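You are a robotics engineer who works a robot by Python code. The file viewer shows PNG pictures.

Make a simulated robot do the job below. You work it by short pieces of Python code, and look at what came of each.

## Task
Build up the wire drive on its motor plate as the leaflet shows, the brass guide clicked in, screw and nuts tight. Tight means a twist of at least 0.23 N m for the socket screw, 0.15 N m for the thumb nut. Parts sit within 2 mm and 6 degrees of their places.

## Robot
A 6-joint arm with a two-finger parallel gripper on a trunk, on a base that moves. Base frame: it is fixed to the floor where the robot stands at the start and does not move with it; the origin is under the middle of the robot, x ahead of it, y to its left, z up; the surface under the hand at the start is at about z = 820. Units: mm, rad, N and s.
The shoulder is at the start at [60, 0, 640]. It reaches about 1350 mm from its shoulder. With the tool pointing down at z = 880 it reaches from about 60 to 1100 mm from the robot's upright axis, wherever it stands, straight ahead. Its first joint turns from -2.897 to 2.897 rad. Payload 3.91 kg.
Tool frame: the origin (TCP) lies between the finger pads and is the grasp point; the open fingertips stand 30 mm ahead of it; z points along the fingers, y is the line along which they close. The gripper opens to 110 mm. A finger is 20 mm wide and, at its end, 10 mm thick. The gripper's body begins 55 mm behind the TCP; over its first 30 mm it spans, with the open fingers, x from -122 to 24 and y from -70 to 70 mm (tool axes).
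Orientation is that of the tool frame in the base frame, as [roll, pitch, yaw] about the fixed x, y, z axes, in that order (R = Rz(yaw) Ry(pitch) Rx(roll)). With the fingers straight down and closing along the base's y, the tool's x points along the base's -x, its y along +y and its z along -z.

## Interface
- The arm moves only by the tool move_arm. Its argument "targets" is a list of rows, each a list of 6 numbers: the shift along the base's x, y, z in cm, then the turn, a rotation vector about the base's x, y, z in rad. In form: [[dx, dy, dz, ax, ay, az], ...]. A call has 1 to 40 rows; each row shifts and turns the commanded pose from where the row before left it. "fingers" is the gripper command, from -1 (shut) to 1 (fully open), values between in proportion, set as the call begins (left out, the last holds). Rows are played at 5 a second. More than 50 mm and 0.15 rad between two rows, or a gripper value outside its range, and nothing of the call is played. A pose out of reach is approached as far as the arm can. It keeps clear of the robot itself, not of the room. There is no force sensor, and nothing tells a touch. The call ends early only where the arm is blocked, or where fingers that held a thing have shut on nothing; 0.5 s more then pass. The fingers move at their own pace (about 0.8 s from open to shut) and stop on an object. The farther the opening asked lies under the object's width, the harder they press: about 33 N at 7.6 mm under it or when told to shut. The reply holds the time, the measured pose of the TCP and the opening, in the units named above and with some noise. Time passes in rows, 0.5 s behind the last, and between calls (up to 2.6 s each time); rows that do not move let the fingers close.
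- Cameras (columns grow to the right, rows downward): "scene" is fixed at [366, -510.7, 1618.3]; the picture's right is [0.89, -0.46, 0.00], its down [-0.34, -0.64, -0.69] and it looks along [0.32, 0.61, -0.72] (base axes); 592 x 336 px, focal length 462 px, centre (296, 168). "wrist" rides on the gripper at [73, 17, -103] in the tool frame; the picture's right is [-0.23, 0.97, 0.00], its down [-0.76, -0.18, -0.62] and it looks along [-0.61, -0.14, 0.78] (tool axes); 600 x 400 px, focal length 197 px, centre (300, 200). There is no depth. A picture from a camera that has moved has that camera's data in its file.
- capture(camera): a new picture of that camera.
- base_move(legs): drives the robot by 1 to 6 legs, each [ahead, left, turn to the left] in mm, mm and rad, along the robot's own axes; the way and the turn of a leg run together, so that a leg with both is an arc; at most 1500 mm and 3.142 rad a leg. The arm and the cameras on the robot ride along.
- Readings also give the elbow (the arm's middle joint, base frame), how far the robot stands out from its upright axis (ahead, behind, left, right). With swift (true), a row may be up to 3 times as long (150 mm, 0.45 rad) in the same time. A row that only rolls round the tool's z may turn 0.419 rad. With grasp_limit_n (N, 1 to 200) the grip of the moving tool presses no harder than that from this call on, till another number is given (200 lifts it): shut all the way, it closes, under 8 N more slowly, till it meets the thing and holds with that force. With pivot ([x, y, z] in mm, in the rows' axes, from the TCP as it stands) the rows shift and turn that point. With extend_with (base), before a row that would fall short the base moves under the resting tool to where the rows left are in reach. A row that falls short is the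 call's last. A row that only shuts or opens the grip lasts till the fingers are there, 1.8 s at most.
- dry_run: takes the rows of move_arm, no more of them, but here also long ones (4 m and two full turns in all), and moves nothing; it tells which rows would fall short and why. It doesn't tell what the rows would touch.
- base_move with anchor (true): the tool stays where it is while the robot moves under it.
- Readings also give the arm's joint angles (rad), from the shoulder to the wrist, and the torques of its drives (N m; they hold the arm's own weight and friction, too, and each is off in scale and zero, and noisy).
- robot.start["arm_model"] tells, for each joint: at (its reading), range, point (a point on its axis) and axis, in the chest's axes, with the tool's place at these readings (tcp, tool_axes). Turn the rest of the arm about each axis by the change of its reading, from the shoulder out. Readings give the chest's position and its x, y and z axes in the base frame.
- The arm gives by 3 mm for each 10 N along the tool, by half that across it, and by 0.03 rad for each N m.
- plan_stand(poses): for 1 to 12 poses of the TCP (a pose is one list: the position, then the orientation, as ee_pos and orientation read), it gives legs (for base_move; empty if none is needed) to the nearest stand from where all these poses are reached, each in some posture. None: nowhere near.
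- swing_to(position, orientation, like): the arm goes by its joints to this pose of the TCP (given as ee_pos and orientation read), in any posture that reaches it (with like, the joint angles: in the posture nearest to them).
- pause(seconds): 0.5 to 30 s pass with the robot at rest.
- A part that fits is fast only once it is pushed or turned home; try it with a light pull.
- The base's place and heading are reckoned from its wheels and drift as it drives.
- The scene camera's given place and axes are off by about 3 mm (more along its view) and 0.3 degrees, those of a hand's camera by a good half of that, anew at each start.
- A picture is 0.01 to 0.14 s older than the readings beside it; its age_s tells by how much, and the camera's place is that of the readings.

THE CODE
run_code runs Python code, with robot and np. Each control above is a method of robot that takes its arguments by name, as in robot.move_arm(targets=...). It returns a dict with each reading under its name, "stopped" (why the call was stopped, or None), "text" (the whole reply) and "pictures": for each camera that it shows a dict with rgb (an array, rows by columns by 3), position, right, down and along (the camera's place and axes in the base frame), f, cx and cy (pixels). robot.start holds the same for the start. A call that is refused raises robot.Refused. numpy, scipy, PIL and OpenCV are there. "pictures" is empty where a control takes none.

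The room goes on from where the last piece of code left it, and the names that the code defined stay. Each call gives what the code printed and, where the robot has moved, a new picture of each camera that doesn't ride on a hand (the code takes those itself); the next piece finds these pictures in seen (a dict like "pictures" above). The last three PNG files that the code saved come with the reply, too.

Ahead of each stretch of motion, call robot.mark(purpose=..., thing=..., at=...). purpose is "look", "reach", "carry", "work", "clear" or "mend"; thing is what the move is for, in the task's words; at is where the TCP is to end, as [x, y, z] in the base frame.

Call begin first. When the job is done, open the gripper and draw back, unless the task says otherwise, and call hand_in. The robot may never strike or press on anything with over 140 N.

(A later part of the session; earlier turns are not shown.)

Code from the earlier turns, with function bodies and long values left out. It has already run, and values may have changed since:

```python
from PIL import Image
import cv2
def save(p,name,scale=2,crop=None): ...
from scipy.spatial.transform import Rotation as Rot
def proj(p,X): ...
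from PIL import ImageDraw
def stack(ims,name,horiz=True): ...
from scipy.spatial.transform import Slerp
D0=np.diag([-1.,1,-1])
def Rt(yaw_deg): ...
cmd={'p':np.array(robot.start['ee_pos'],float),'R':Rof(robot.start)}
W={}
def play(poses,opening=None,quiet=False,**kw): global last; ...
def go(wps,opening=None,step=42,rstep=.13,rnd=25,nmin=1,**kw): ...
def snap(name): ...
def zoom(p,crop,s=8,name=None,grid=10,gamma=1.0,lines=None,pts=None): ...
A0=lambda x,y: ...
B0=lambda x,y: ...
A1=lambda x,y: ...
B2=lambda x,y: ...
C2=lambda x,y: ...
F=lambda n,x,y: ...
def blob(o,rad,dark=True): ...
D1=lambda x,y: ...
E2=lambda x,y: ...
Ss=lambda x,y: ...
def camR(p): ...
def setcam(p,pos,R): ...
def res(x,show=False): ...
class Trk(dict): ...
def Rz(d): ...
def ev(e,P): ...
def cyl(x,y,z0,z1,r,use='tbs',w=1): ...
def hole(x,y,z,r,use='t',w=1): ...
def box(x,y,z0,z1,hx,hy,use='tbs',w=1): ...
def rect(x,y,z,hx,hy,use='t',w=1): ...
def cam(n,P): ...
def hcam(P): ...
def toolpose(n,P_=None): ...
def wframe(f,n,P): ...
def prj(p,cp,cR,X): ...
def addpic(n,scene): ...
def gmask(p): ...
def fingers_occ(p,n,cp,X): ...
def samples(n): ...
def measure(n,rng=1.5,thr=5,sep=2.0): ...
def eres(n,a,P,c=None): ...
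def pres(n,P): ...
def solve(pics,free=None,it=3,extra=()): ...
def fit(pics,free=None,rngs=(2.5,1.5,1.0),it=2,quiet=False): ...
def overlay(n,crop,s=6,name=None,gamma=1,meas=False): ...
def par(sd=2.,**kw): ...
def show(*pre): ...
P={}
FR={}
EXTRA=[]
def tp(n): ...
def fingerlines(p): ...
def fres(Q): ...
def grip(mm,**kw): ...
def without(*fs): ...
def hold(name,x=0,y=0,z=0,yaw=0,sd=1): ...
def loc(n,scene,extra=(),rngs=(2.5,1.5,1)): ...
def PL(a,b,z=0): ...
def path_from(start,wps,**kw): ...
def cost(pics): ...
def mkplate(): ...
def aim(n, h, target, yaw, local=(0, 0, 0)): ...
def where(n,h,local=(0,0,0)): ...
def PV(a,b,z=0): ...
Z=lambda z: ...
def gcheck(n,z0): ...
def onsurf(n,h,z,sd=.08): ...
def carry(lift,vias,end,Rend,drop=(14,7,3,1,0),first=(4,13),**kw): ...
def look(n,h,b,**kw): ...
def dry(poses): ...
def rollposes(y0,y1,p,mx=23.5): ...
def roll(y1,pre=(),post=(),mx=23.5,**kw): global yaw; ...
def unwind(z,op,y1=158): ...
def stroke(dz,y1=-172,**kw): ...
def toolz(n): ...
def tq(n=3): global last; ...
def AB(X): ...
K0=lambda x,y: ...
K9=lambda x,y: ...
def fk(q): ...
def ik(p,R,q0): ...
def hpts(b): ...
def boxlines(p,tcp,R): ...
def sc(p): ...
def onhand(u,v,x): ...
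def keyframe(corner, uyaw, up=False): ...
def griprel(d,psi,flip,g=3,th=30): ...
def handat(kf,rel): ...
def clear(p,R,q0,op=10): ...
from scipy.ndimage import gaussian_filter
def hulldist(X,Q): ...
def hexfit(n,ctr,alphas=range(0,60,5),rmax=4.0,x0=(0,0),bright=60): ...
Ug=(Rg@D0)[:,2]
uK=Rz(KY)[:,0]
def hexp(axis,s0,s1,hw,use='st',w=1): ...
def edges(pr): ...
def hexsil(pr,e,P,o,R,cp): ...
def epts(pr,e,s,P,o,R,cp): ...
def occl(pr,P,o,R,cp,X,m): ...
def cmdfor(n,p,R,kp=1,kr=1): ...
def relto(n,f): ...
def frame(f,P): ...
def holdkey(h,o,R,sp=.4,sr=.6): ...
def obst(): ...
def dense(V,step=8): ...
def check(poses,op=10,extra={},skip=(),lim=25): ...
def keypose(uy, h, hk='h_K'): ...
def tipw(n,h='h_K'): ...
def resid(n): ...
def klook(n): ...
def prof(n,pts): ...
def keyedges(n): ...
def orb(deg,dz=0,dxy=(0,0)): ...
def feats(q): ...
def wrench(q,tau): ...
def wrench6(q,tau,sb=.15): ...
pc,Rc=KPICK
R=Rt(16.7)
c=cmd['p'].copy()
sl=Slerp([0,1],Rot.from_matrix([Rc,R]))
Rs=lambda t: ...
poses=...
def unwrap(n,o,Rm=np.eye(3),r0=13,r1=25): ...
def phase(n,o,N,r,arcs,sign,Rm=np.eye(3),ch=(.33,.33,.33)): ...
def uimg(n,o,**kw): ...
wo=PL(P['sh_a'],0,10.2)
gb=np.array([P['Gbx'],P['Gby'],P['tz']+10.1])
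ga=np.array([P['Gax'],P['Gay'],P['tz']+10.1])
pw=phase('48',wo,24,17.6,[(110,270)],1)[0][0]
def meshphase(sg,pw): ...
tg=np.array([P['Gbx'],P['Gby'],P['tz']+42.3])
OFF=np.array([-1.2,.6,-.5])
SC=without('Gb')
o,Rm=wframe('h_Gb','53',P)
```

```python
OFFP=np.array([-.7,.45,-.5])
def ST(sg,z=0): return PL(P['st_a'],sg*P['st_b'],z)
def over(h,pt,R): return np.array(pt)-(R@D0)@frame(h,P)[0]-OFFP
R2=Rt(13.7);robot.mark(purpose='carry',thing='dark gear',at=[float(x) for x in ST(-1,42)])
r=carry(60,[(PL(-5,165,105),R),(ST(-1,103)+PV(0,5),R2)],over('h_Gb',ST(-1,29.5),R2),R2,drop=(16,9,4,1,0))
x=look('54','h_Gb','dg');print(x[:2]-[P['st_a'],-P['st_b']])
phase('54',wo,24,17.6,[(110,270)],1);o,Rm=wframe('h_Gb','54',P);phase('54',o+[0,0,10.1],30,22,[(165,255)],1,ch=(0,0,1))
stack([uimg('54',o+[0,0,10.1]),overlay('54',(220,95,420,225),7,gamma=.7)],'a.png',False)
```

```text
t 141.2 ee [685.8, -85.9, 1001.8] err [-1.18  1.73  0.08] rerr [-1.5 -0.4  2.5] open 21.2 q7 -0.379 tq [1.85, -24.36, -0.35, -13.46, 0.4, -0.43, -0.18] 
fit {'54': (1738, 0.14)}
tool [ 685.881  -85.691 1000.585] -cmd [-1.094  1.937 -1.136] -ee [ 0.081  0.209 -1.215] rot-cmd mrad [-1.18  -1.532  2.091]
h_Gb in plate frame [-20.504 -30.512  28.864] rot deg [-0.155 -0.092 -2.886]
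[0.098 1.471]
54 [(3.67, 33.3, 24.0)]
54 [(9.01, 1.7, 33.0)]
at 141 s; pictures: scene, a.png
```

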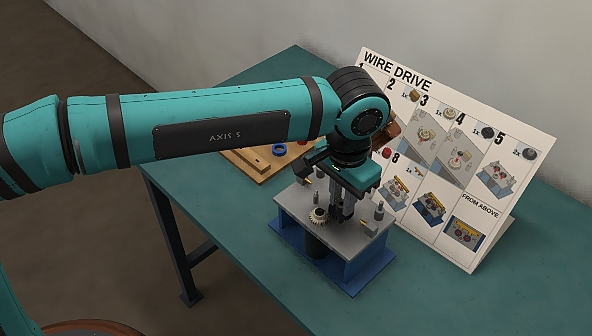

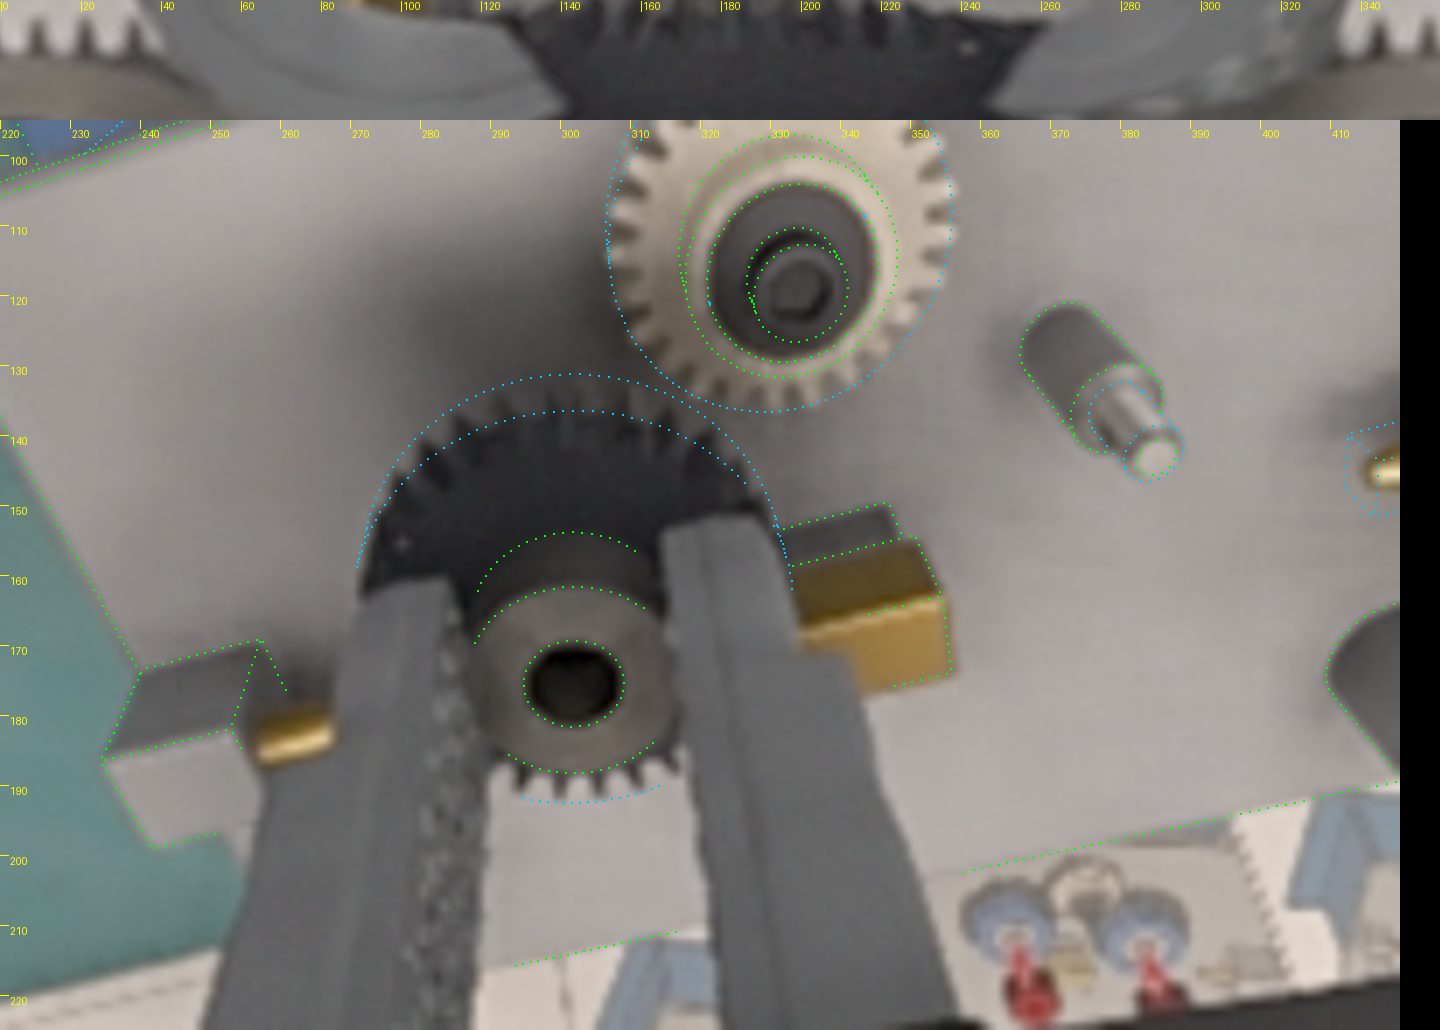

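```python
R2=Rt(13.8);c=cmd['p']+PV(-.1,-.9)
r=play([(c-[0,0,z],R2) for z in(.5,2,4,5.5,6)])
x=look('55','h_Gb','dg');print(x[:2]-[P['st_a'],-P['st_b']])
```

```text
t 142.4 ee [687.2, -87.3, 995.7] err [ 0.06  1.22 -0.02] rerr [0.6 0.1 0.7] open 21.2 q7 -0.379 tq [1.99, -25.64, -1.33, -12.66, 0.26, -0.51, -0.11] 
fit {'55': (1755, 0.15)}
tool [686.864 -86.806 995.206] -cmd [-0.274  1.712 -0.515] -ee [-0.336  0.494 -0.494] rot-cmd mrad [-0.835 -0.948  0.678]
h_Gb in plate frame [-19.903 -31.842  23.485] rot deg [-0.128 -0.064 -2.867]
[0.699 0.141]
at 142 s; pictures: scene
```

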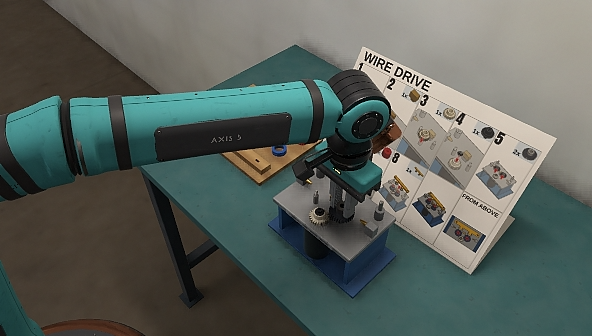

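```python
c=cmd['p']+PV(-.5,0)
r=play([(c-[0,0,z],R2) for z in(.5,1.5,3,4.5,5.5)])
x=look('56','h_Gb','dg');print(x[:2]-[P['st_a'],-P['st_b']])
```

```text
t 143.7 ee [686.8, -86.5, 990.4] err [0.14 2.16 0.18] rerr [-1.5 -0.4  0.7] open 21.2 q7 -0.38 tq [1.49, -25.47, -0.58, -13.53, 0.37, -0.49, -0.15] 
fit {'56': (1782, 0.15)}
tool [686.159 -86.948 989.971] -cmd [-0.5    1.714 -0.25 ] -ee [-0.641 -0.448 -0.429] rot-cmd mrad [-1.113 -1.424  0.653]
h_Gb in plate frame [-20.604 -31.793  18.25 ] rot deg [-0.15  -0.086 -2.868]
[-0.001  0.19 ]
at 144 s; pictures: scene
```

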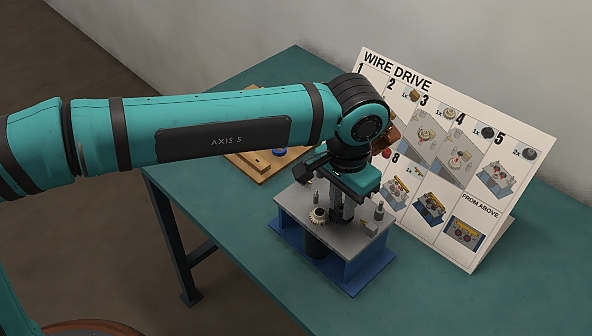

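```python
c=cmd['p']+PV(0,0)
r=play([(c-[0,0,z],R2) for z in(3,6.5,9,11,12.5)])
x=look('57','h_Gb','dg');print(x[:2]-[P['st_a'],-P['st_b']])
if x[2]<7.5:
    c=cmd['p'].copy();r=play([(c-[0,0,z*(x[2]+2)],R2) for z in(.35,.7,.9,1)])
    x=look('58','h_Gb','dg')
    overlay('58',(220,95,420,225),7,'a.png',gamma=.7)
```

```text
t 145.2 ee [685.1, -87.2, 976.5] err [-1.56  1.46 -1.22] rerr [0.6 0.1 0.7] open 21.2 q7 -0.38 tq [1.28, -25.49, -1.18, -12.8, 0.37, -0.53, -0.3] 
fit {'57': (1772, 0.16)}
tool [686.027 -87.154 976.814] -cmd [-0.632  1.508 -0.907] -ee [0.927 0.046 0.314] rot-cmd mrad [-1.088 -1.168  0.545]
h_Gb in plate frame [-20.799 -31.948   5.093] rot deg [-0.145 -0.073 -2.875]
[-0.197  0.035]
t 146.0 ee [685.3, -87.0, 971.6] err [-1.36  1.66  0.97] rerr [ 1.1 -1.8  0.7] open 21.2 q7 -0.38 tq [1.42, -23.44, -0.87, -12.14, 0.48, -0.19, -0.06] 
fit {'58': (1708, 0.17)}
tool [686.073 -86.946 971.644] -cmd [-0.586  1.716  1.016] -ee [0.773 0.054 0.044] rot-cmd mrad [-0.651 -2.45   0.585]
h_Gb in plate frame [-20.638 -31.759  -0.077] rot deg [-0.138 -0.15  -2.872]
at 146 s; pictures: scene, a.png
```

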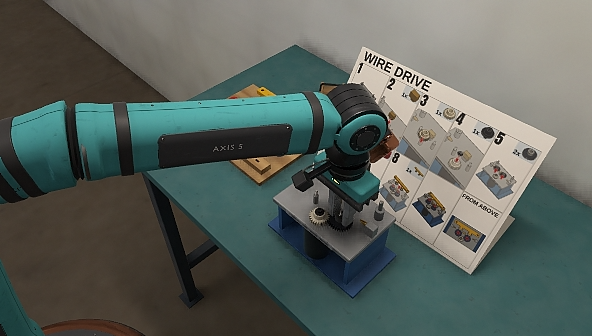

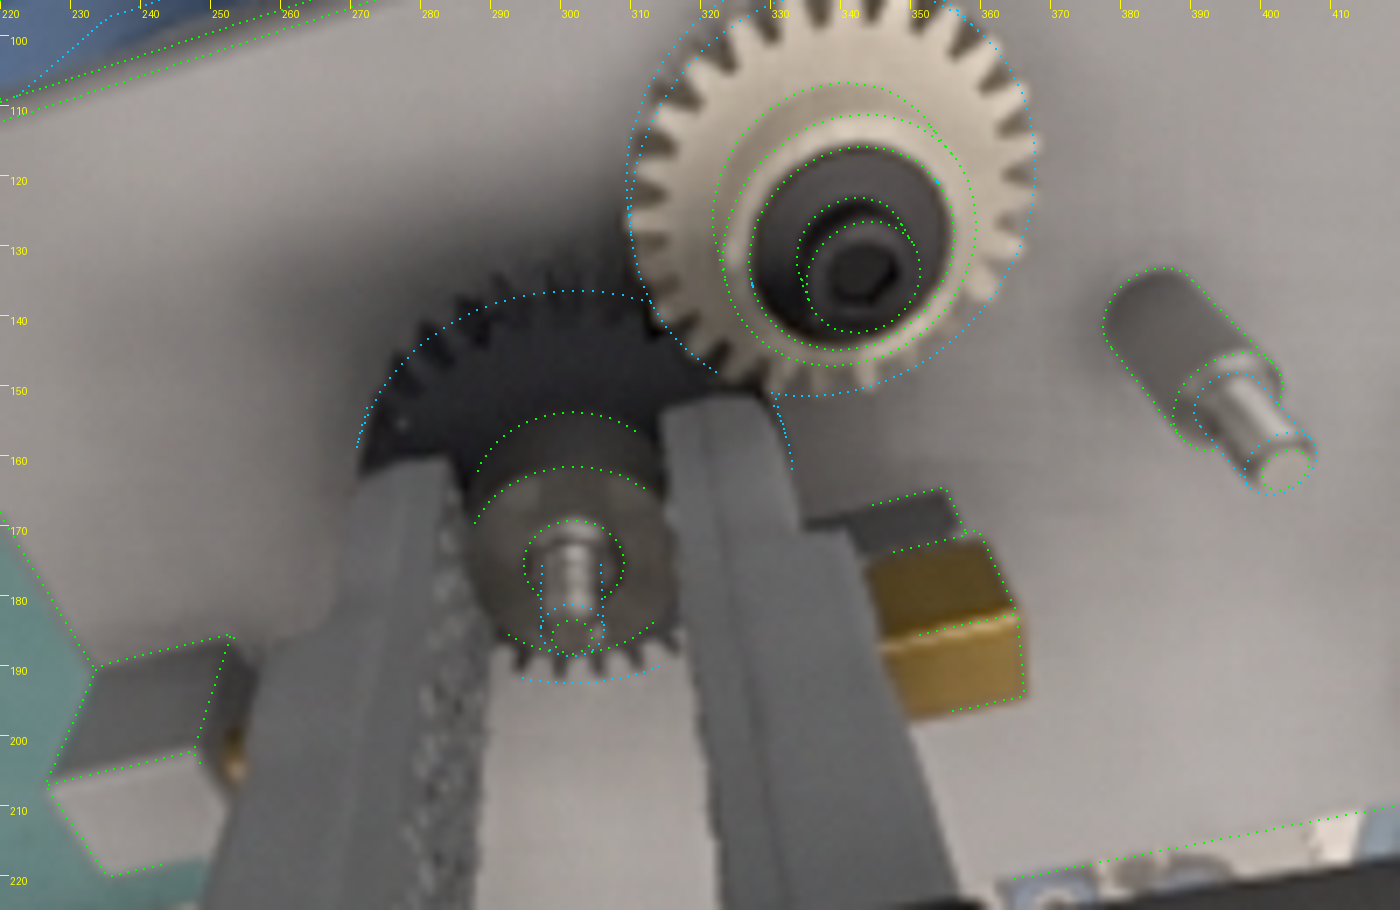

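```python
def release(op,up,thing):
    robot.mark(purpose='clear',thing=thing,at=[float(x) for x in cmd['p']+[0,0,50]])
    return play([(cmd['p']+[0,0,up],cmd['R'])],opening=op)
def onstud(name,sg,z,body):
    par(.5,**{name+'z':z});FR[name]=('px+st_a*0.9578-(%d)*st_b*0.2874'%sg,'py+st_a*0.2874+(%d)*st_b*0.9578'%sg,'pz+'+name+'z',0);SC.append((name,body))
release(29,1.5,'dark gear');onstud('GbP',-1,0,'dg')
tg=np.array([P['Gax'],P['Gay'],P['tz']+42.3]);OFF=np.array([-1.1,.9,-.5])
robot.mark(purpose='reach',thing='dark gear',at=[float(x) for x in tg])
r=carry(52,[(PL(-25,140,92),R),(tg+PV(0,-15,75),R)],tg+[0,0,19]-OFF,R,drop=(8,3,0),first=(5,))
snap('59');loc('59',SC,['Ga']);ga=np.array([P['Gax'],P['Gay'],P['tz']+10.1]);phase('59',ga,30,22,[(150,245)],1,ch=(0,0,1))
overlay('59',(0,0,600,260),2.5,'a.png')
```

```text
t 146.8 ee [685.6, -88.5, 971.2] err [-1.06  0.16 -0.93] rerr [ 1.1 -1.8  0.7] open 29.1 q7 -0.382 tq [1.63, -24.35, -0.74, -13.07, 0.38, -0.43, -0.02] 
t 151.4 ee [627.1, 342.5, 892.5] err [-0.18  2.06 -0.82] rerr [-1.9 -2.7 -0.9] open 29.1 q7 0.257 tq [2.56, -28.94, -1.13, -12.42, 0.3, -0.45, -0.24] 
fit {'59': (1141, 0.1)}
Gax=626.19(0.05), Gay=341.35(0.06)
tool [626.501 342.853 892.947] -cmd [-0.774  2.41  -0.375] -ee [-0.599  0.353  0.447] rot-cmd mrad [-1.239 -2.505 -0.853]
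59 [(9.88, 8.3, 30.0)]
at 151 s; pictures: scene, a.png
```

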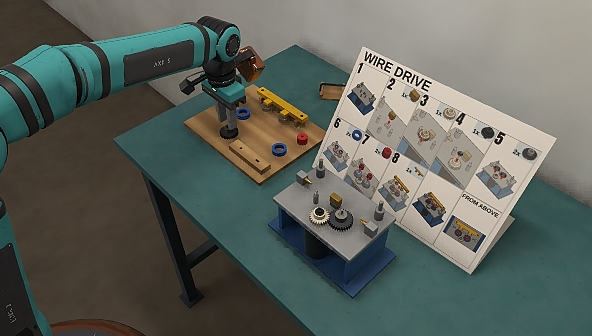

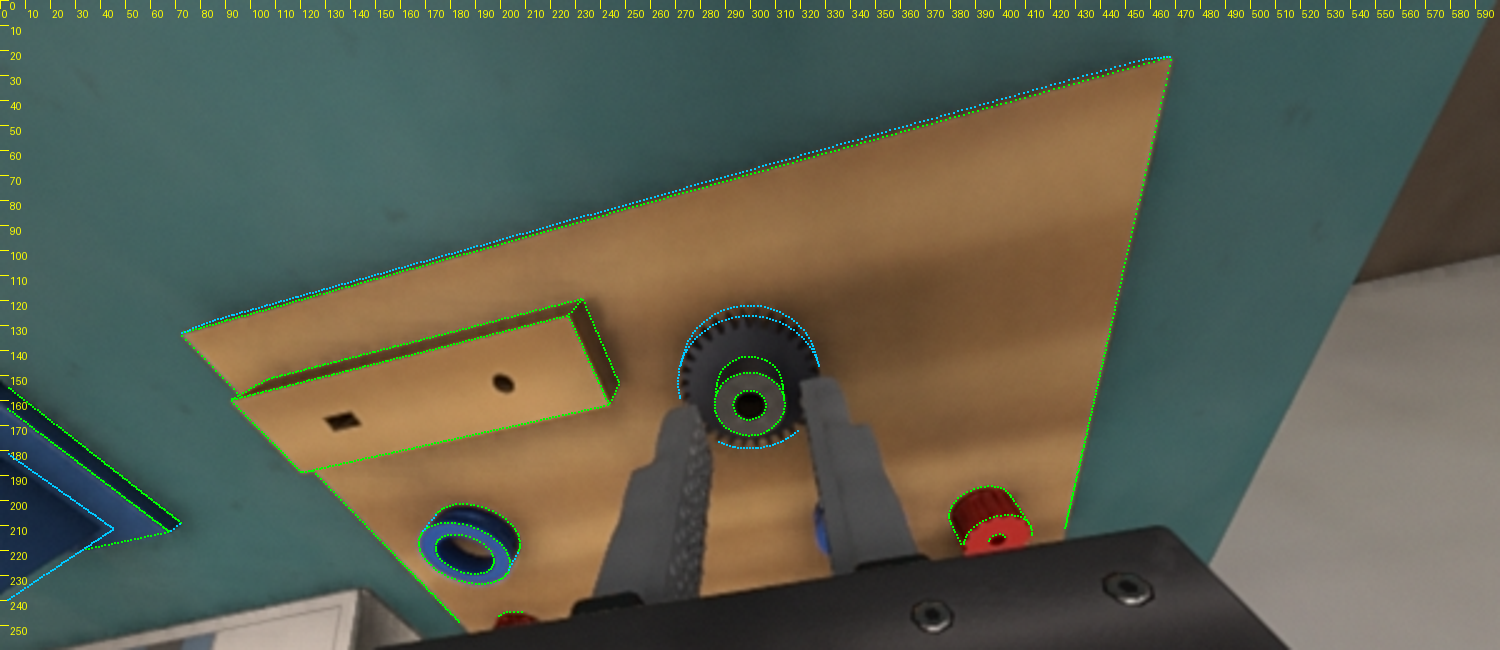

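```python
tg=np.array([P['Gax'],P['Gay'],P['tz']+42.3]);OFF=np.array([-.9,1.7,-.5])
r=play([(tg+[0,0,z]-OFF,R) for z in(14,8,3,0)],opening=34);r=grip(0)
snap('60');SC=without('Ga');hold('h_Ga',0,0,-42.3);EXTRA.append(onsurf('60','h_Ga','tz'));loc('60',SC+[('h_Ga','dg')],['h_Ga'])
o,Rm=wframe('h_Ga','60',P);pa=phase('60',o+[0,0,10.1],30,22,[(150,245)],1,ch=(0,0,1))[0][0]
pw=phase('58',wo,24,17.6,[(100,300)],1)[0][0];dy=(meshphase(1,pw)-pa+6)%12-6;print(dy)
if 19<r['opening']<23:
    OFFP=np.array([-.65,1.5,-.6]);R2=Rt(16.7+dy);robot.mark(purpose='carry',thing='dark gear',at=[float(x) for x in ST(1,42)])
    r=carry(60,[(PL(-15,175,100),R),(ST(1,100)+PV(0,5),R2)],over('h_Ga',ST(1,24),R2),R2,drop=(20,13,7,3,1,0))
    x=look('61','h_Ga','dg');print(x[:2]-[P['st_a'],P['st_b']])
    overlay('61',(190,95,390,225),7,'a.png',gamma=.7)
```

```text
t 152.7 ee [625.4, 341.3, 874.3] err [-1.69  1.65 -0.02] rerr [-3.8 -3.2 -0.9] open 34.2 q7 0.255 tq [2.12, -28.61, -0.24, -12.84, 0.35, -0.64, -0.19] 
t 153.2 ee [625.8, 341.2, 874.6] err [-1.29  1.55  0.28] rerr [-4.1 -2.3 -0.9] open 21.3 q7 0.253 tq [1.6, -28.76, -0.83, -13.07, 0.28, -0.66, -0.19] 
fit {'60': (1275, 0.09)}
h_Gax=0.42(0.14), h_Gay=-0.07(0.16), h_Gaz=-42.73(0.09), h_Gayaw=-0.00(0.99), h_Gatx=-0.14(0.41), h_Gaty=0.15(0.30)
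tool [626.222 340.495 874.248] -cmd [-0.87   0.84  -0.074] -ee [ 0.422 -0.705 -0.352] rot-cmd mrad [-2.751 -1.118 -0.576]
60 [(9.0, 4.0, 29.0)]
58 [(3.61, 33.2, 24.0)]
0.007158455500928085
t 158.0 ee [667.6, -26.9, 996.4] err [-0.35  0.64 -0.55] rerr [-2.2 -1.7 -1. ] open 21.3 q7 -0.335 tq [1.43, -22.69, -0.7, -13.35, 0.5, -0.53, -0.19] 
fit {'61': (1760, 0.12)}
tool [667.581 -27.171 996.393] -cmd [-0.368  0.365 -0.561] -ee [-0.019 -0.271 -0.007] rot-cmd mrad [-2.165 -1.086 -0.547]
h_Ga in plate frame [-20.64   30.712  24.039] rot deg [-0.273  0.13  -0.033]
[-0.038 -1.271]
at 158 s; pictures: scene, a.png
```

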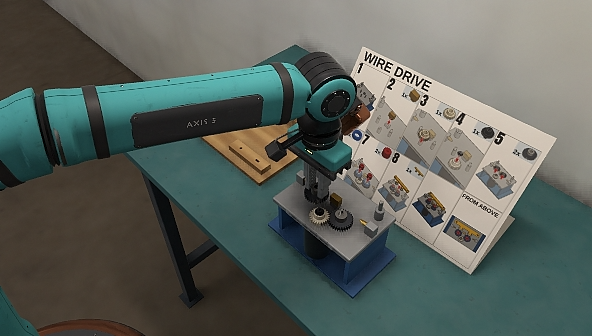

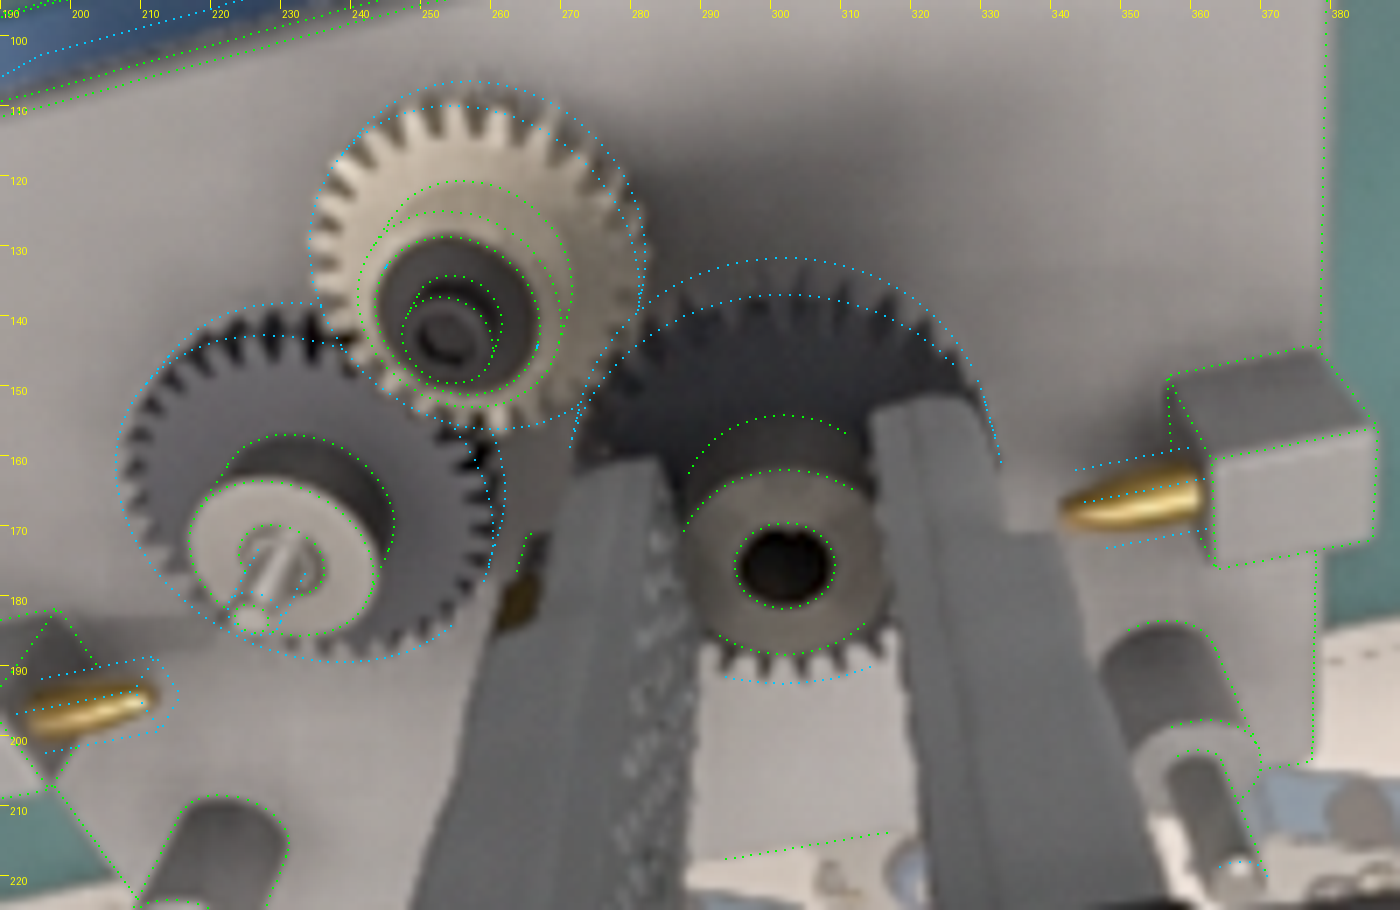

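```python
o,Rm=wframe('h_Ga','61',P);phase('61',o+[0,0,10.1],30,22,[(-20,45)],-1);phase('60',wframe('h_Ga','60',P)[0]+[0,0,10.1],30,22,[(-20,45)],-1);phase('54',wframe('h_Gb','54',P)[0]+[0,0,10.1],30,22,[(-23,42)],-1);phase('61',wo,24,17.6,[(110,290)],1)
R2=Rt(16.1);c=cmd['p']+PV(0,1.0)
r=play([(c-[0,0,z],R2) for z in(.3,.8,1.2)])
x=look('62','h_Ga','dg');print(x[:2]-[P['st_a'],P['st_b']])
```

```text
61 [(9.91, 23.5, 30.0)]
60 [(9.95, 14.0, 30.0)]
54 [(9.21, 23.6, 30.0)]
61 [(3.75, 28.6, 24.0)]
t 158.7 ee [666.3, -25.7, 995.5] err [-1.36  0.88 -0.25] rerr [-1.1  1.8  2.6] open 21.3 q7 -0.323 tq [0.62, -22.45, -0.79, -14.02, 0.41, -0.6, -0.15] 
fit {'62': (1762, 0.11)}
tool [667.325 -25.436 995.727] -cmd [-0.336  1.142 -0.028] -ee [1.025 0.264 0.227] rot-cmd mrad [-2.545  0.134  1.347]
h_Ga in plate frame [-20.442  32.443  23.372] rot deg [-0.274  0.202 -0.532]
[0.161 0.46 ]
at 159 s; pictures: scene
```

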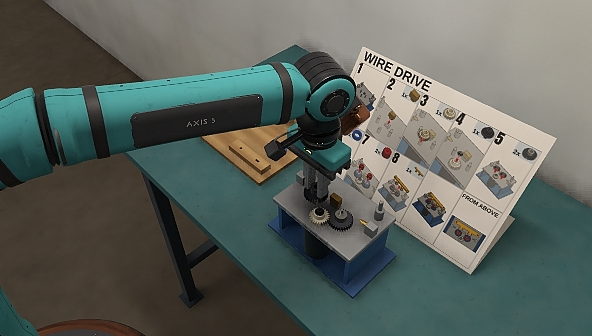

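```python
R2=Rt(15.75);c=cmd['p']+PV(-.15,-.2)
r=play([(c-[0,0,z],R2) for z in(.5,1.5,3,4.5,5.5)])
x=look('63','h_Ga','dg');print(x[:2]-[P['st_a'],P['st_b']])
if x[2]<19.5:
    c=cmd['p'].copy();r=play([(c-[0,0,z],R2) for z in(3,6.5,9,11,12.5)])
    x=look('64','h_Ga','dg')
    if x[2]<7.5:
        c=cmd['p'].copy();r=play([(c-[0,0,z*(x[2]+2)],R2) for z in(.35,.7,.9,1)])
        x=look('65','h_Ga','dg');overlay('65',(170,95,390,235),6.5,'a.png',gamma=.7)
```

```text
t 160.0 ee [667.2, -25.9, 990.0] err [-0.37  0.91 -0.25] rerr [-4.   1.  -1.3] open 21.3 q7 -0.314 tq [0.89, -22.57, -1.02, -13.07, 0.57, -0.39, -0.18] 
fit {'63': (1750, 0.11)}
tool [667.469 -25.739 990.728] -cmd [-0.106  1.073  0.473] -ee [0.269 0.161 0.728] rot-cmd mrad [-3.754  1.253 -1.673]
h_Ga in plate frame [-20.452  32.072  18.373] rot deg [-0.324  0.281 -1.055]
[0.15  0.089]
t 161.4 ee [666.9, -25.2, 977.4] err [-0.67  1.61 -0.35] rerr [-4.5  2.9 -1.3] open 21.3 q7 -0.314 tq [0.72, -23.12, -1.01, -12.94, 0.66, -0.59, -0.18] 
fit {'64': (1645, 0.12)}
tool [667.652 -25.906 977.622] -cmd [ 0.077  0.907 -0.133] -ee [ 0.752 -0.706  0.222] rot-cmd mrad [-3.324  2.342 -1.416]
h_Ga in plate frame [-20.365  31.891   5.267] rot deg [-0.283  0.335 -1.04 ]
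t 162.3 ee [666.6, -25.4, 972.4] err [-0.97  1.41  1.91] rerr [-2.1  1.5 -1.3] open 21.3 q7 -0.314 tq [1.3, -21.51, -1.28, -11.61, 0.71, -0.63, -0.17] 
fit {'65': (1554, 0.11)}
tool [667.477 -25.939 972.317] -cmd [-0.097  0.873  1.829] -ee [ 0.877 -0.539 -0.083] rot-cmd mrad [-2.159  2.163 -1.226]
h_Ga in plate frame [-20.52   31.955  -0.039] rot deg [-0.222  0.307 -1.029]
at 162 s; pictures: scene, a.png
```

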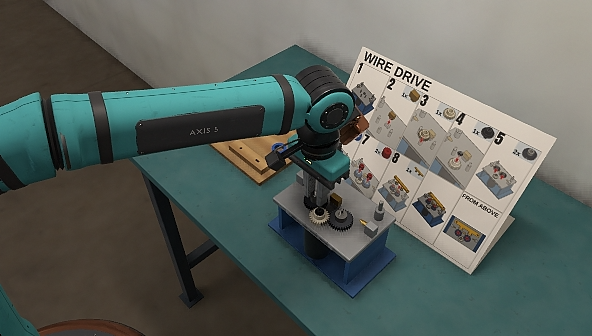

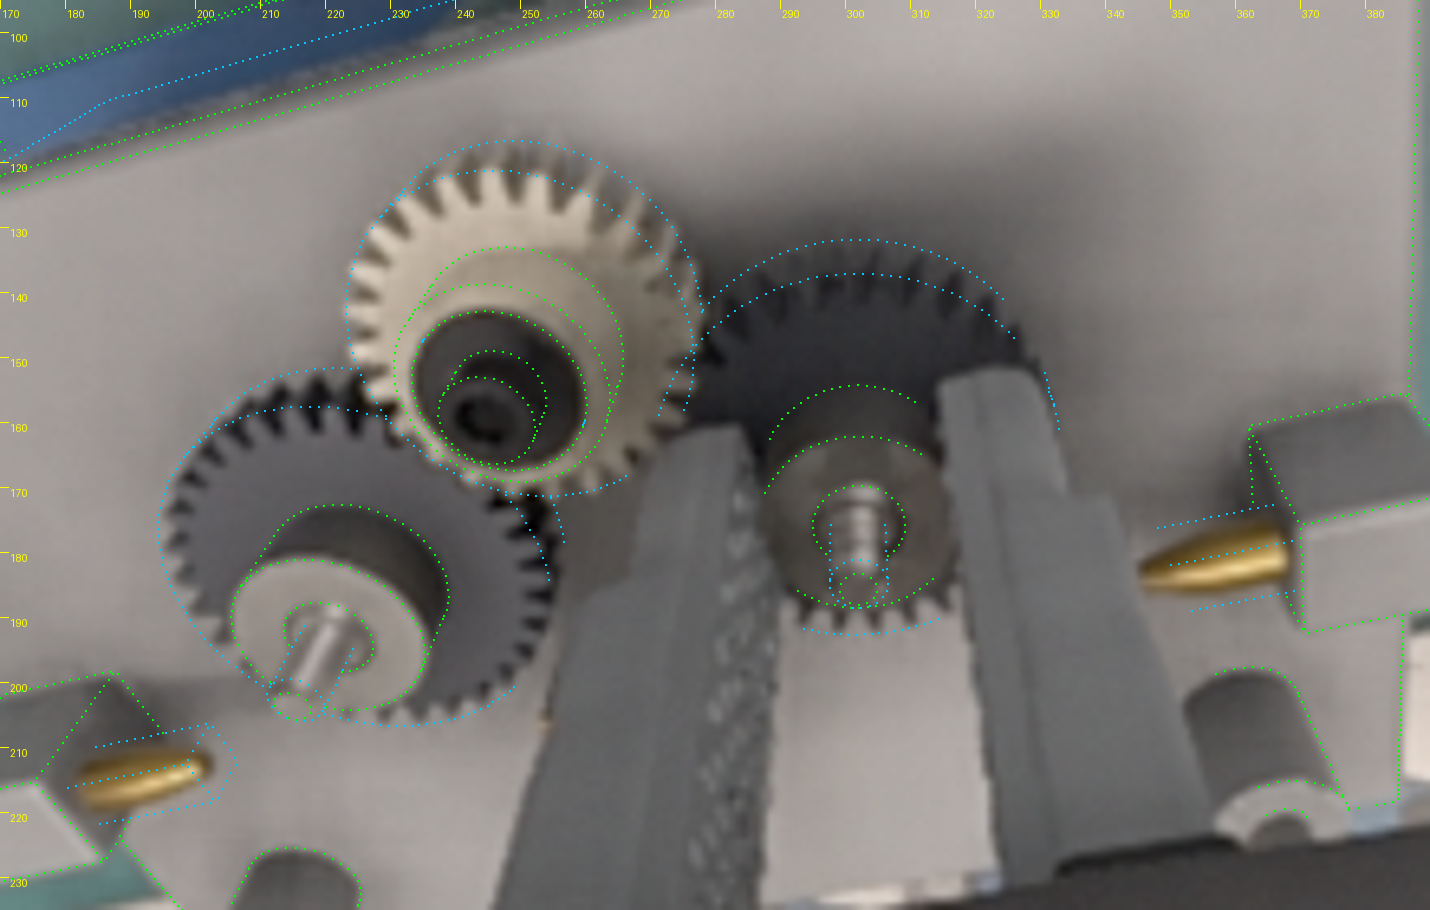

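```python
release(29,2,'dark gear');onstud('GaP',1,0,'dg')
tg=np.array([P['Rbx'],P['Rby'],P['tz']+32.7]);OFF=np.array([-1.,1.2,-.5])
robot.mark(purpose='reach',thing='blue roller',at=[float(x) for x in tg])
def fetch(tg,hov,op,vias,Rend=None,lift=52,split=2):
    Rend=R if Rend is None else Rend
    c=cmd['p'].copy();end=tg+[0,0,hov]-OFF
    poses=[(c+[0,0,6],cmd['R']),(c+[0,0,20],cmd['R'])]
    poses+=path_from(poses[-1],[(c+[0,0,lift],cmd['R'])]+vias+[(end+[0,0,8],Rend)],rnd=35)+[(end+[0,0,z],Rend) for z in(3,0)]
    check(poses[2:],op,skip=('tray',),lim=5)
    if split: play(poses[:split],quiet=True)
    return play(poses[split:],opening=op)
r=fetch(tg,17,50,[(PL(-10,140,92),R),(tg+PV(-5,-10,85),R)])
snap('66');loc('66',SC,['Rb']);overlay('66',(0,0,600,260),2.5,'a.png')
```

```text
t 163.1 ee [666.0, -25.2, 971.9] err [-1.57  1.61 -0.59] rerr [-2.1  1.5 -1.3] open 29.0 q7 -0.316 tq [1.31, -22.31, -0.59, -12.33, 0.26, -0.44, -0.12] 
{'block1': (24.7, 'fing', 0), 'stud1': (13.7, 'fing', 0), 'stud-1': (23.1, 'fing', 0)}
t 167.5 ee [711.7, 224.8, 882.2] err [0.46 1.2  0.48] rerr [ 4.9 -3.8 -1.9] open 50.1 q7 0.042 tq [2.38, -31.52, -0.72, -12.65, 0.33, -0.4, -0.1] 
fit {'66': (1568, 0.12)}
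Rbx=710.28(0.04), Rby=224.80(0.05)
tool [710.752 224.485 881.231] -cmd [-0.488  0.888 -0.491] -ee [-0.948 -0.315 -0.969] rot-cmd mrad [ 3.426 -2.469 -2.321]
at 168 s; pictures: scene, a.png
```

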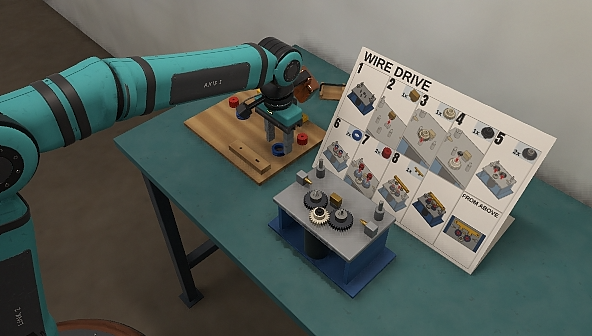

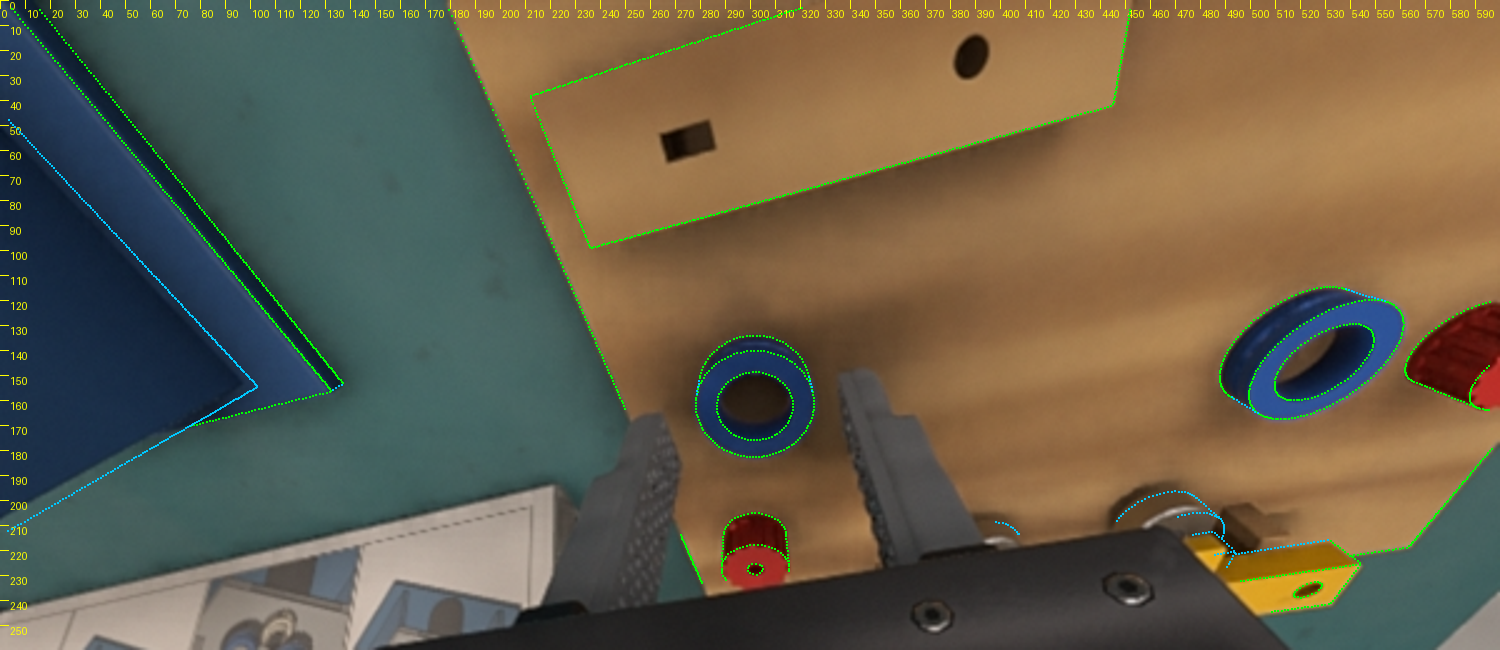

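```python
tg=np.array([P['Rbx'],P['Rby'],P['tz']+32.7]);OFF=np.array([-.7,1.0,-.5])
r=play([(tg+[0,0,z]-OFF,R) for z in(12,7,2.5,0)]);r=grip(0)
snap('67');SC=without('Rb');hold('h_Rb',0,0,-32.7);EXTRA.append(onsurf('67','h_Rb','tz'));loc('67',SC+[('h_Rb','ring')],['h_Rb'])
if 33<r['opening']<38:
    OFFP=np.array([-.5,1.1,-.5]);robot.mark(purpose='carry',thing='blue roller',at=[float(x) for x in ST(-1,43)])
    r=carry(70,[(PL(5,170,98),R),(ST(-1,92)+PV(0,5),R)],over('h_Rb',ST(-1,24.5),R),R,drop=(16,9,4,1,0))
    x=look('68','h_Rb','ring');print(x[:2]-[P['st_a'],-P['st_b']])
    overlay('68',(220,95,420,225),7,'a.png',gamma=.7)
```

```text
t 168.7 ee [710.4, 225.2, 864.5] err [-0.58  1.4  -0.22] rerr [ 4.9 -3.8 -1.9] open 50.1 q7 0.042 tq [1.83, -30.6, -0.85, -12.54, 0.41, -0.56, -0.17] 
t 169.7 ee [710.3, 225.6, 864.6] err [-0.68  1.8  -0.12] rerr [ 2.4 -2.4 -1.9] open 35.1 q7 0.044 tq [1.48, -30.54, -0.91, -11.77, 0.29, -0.62, -0.16] 
fit {'67': (1338, 0.1)}
h_Rbx=0.41(0.09), h_Rby=-0.02(0.08), h_Rbz=-32.96(0.09), h_Rbyaw=0.00(0.99), h_Rbtx=0.10(0.36), h_Rbty=-0.42(0.25)
tool [710.242 224.779 864.507] -cmd [-0.737  0.977 -0.214] -ee [-0.058 -0.821 -0.093] rot-cmd mrad [ 1.597 -1.277 -2.243]
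t 174.4 ee [685.8, -87.8, 987.3] err [-0.41  0.65 -0.29] rerr [ 4.3 -1.8 -1.9] open 35.1 q7 -0.429 tq [1.07, -24.42, -0.81, -13.16, 0.39, -0.5, -0.15] 
fit {'68': (1671, 0.15)}
tool [685.465 -87.566 987.46 ] -cmd [-0.744  0.887 -0.13 ] -ee [-0.335  0.234  0.16 ] rot-cmd mrad [ 3.123  0.09  -2.218]
h_Rb in plate frame [-20.87  -32.018  24.871] rot deg [ 0.271 -0.464 -0.134]
[-0.268 -0.035]
at 174 s; pictures: scene, a.png
```

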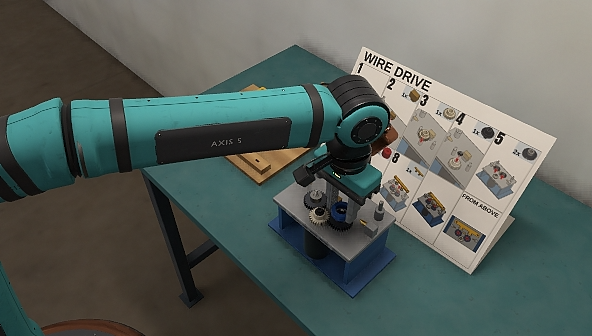

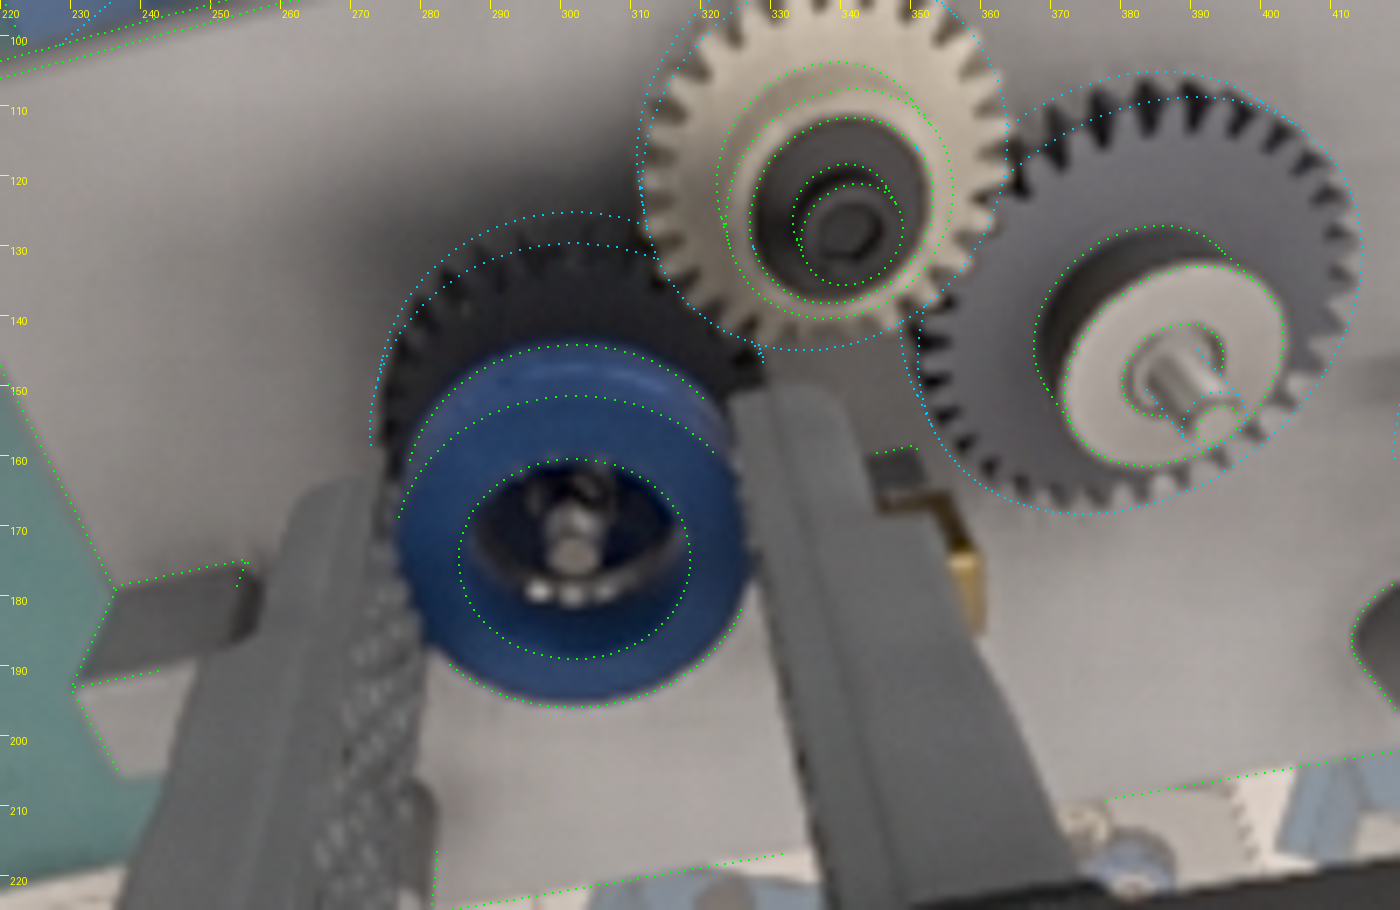

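```python
c=cmd['p']+PV(.2,0)
r=play([(c-[0,0,z],R) for z in(1.5,3.5,5.5,7)])
x=look('69','h_Rb','ring')
if x[2]<19.5:
    c=cmd['p'].copy();r=play([(c-[0,0,z*(x[2]-10.1+2)],R) for z in(.3,.6,.85,1)])
    x=look('70','h_Rb','ring');overlay('70',(220,95,420,225),7,'a.png',gamma=.7)
```

```text
t 175.6 ee [686.4, -87.7, 979.7] err [-0.    0.7  -0.89] rerr [ 4.3 -1.8 -1.9] open 35.1 q7 -0.429 tq [1.77, -25.21, -0.4, -13.09, 0.41, -0.52, -0.18] 
fit {'69': (1665, 0.16)}
tool [686.044 -87.448 979.601] -cmd [-0.356  0.947 -0.989] -ee [-0.356  0.252 -0.099] rot-cmd mrad [ 3.194  0.163 -2.076]
h_Rb in plate frame [-20.283 -32.069  17.012] rot deg [ 0.276 -0.461 -0.126]
t 176.5 ee [685.3, -86.6, 972.8] err [-1.1   1.8   1.12] rerr [ 4.3 -1.8 -1.9] open 35.1 q7 -0.429 tq [1.81, -23.56, -0.4, -12.01, 0.43, -0.52, -0.12] 
fit {'70': (1526, 0.17)}
tool [685.772 -87.099 972.469] -cmd [-0.629  1.296  0.791] -ee [ 0.472 -0.499 -0.331] rot-cmd mrad [ 2.933  0.322 -2.096]
h_Rb in plate frame [-20.452 -31.663   9.88 ] rot deg [ 0.264 -0.448 -0.127]
at 177 s; pictures: scene, a.png
```

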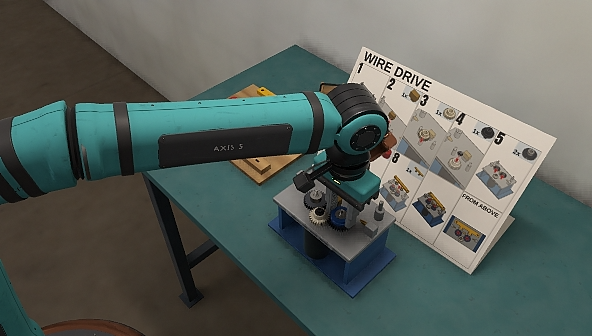

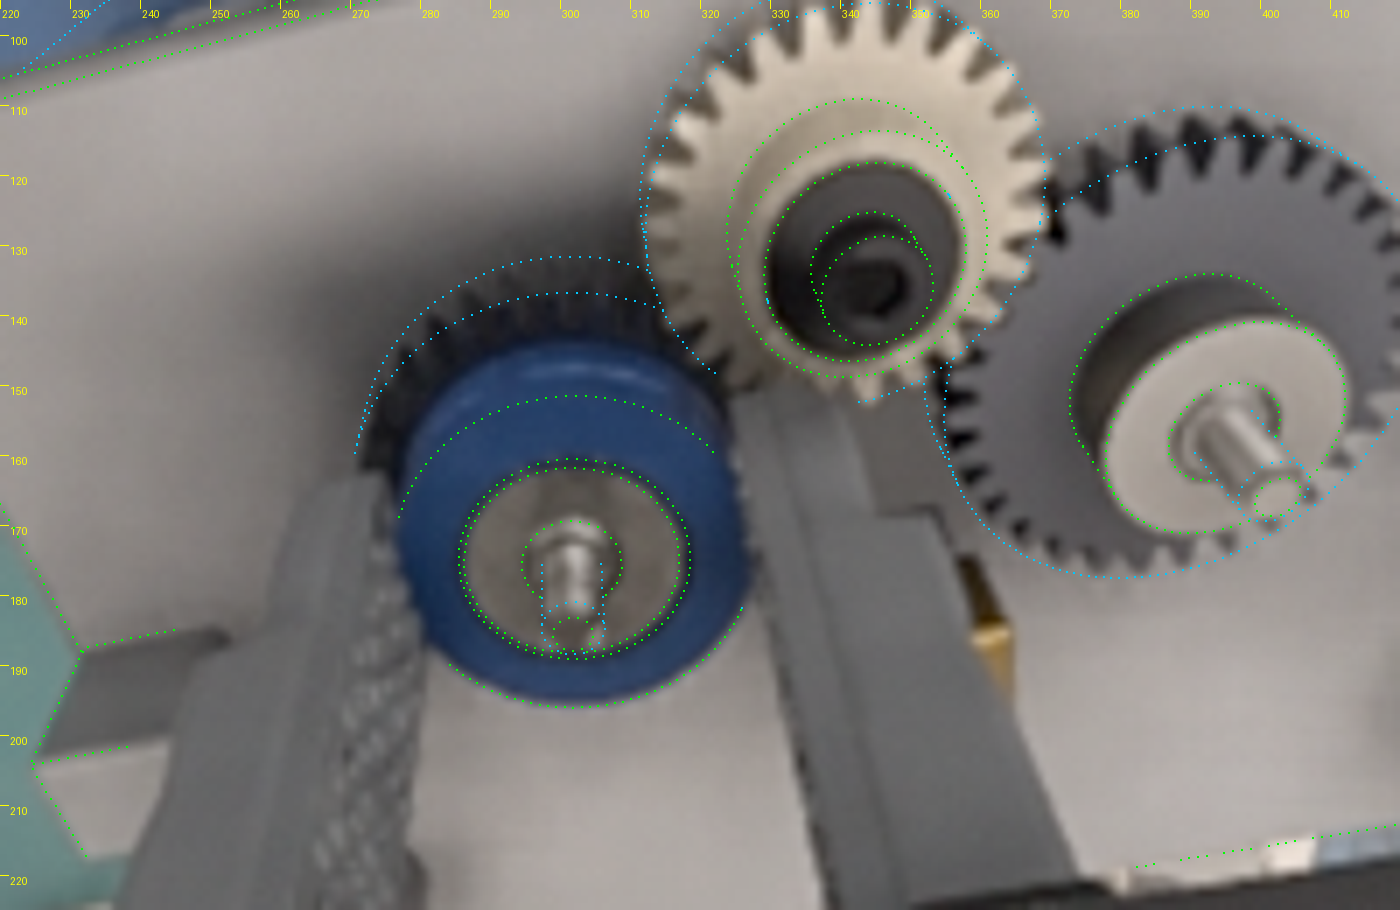

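```python
release(43,1.3,'blue roller');onstud('RbP',-1,10,'ring')
tg=np.array([P['Rax'],P['Ray'],P['tz']+32.7]);OFF=np.array([-.8,1.2,-.5])
robot.mark(purpose='reach',thing='blue roller',at=[float(x) for x in tg])
r=fetch(tg,22,43,[(PL(-10,140,92),R),(tg+PV(-5,-15,80),R)],split=0)
snap('71');loc('71',SC,['Rax','Ray','Na']);overlay('71',(0,0,600,260),2.5,'a.png')
```

```text
t 177.3 ee [685.5, -86.3, 973.0] err [-0.9   2.1   0.02] rerr [ 4.3 -1.8 -1.9] open 43.0 q7 -0.429 tq [1.23, -24.56, -0.77, -13.11, 0.35, -0.38, -0.2] 
{'stud-1': (14.2, 'fing', 0)}
t 182.4 ee [685.3, 391.4, 886.1] err [-1.46  1.64 -0.62] rerr [ 2.4 -2.4 -1.9] open 43.0 q7 0.269 tq [1.73, -35.1, -1.0, -12.88, 0.28, -0.32, -0.18] 
fit {'71': (847, 0.11)}
Nax=681.28(0.14), Nay=443.89(0.09), Rax=685.72(0.10), Ray=390.96(0.06)
tool [686.194 391.283 885.798] -cmd [-0.566  1.522 -0.923] -ee [ 0.894 -0.117 -0.302] rot-cmd mrad [ 1.23  -0.439 -1.786]
at 182 s; pictures: scene, a.png
```

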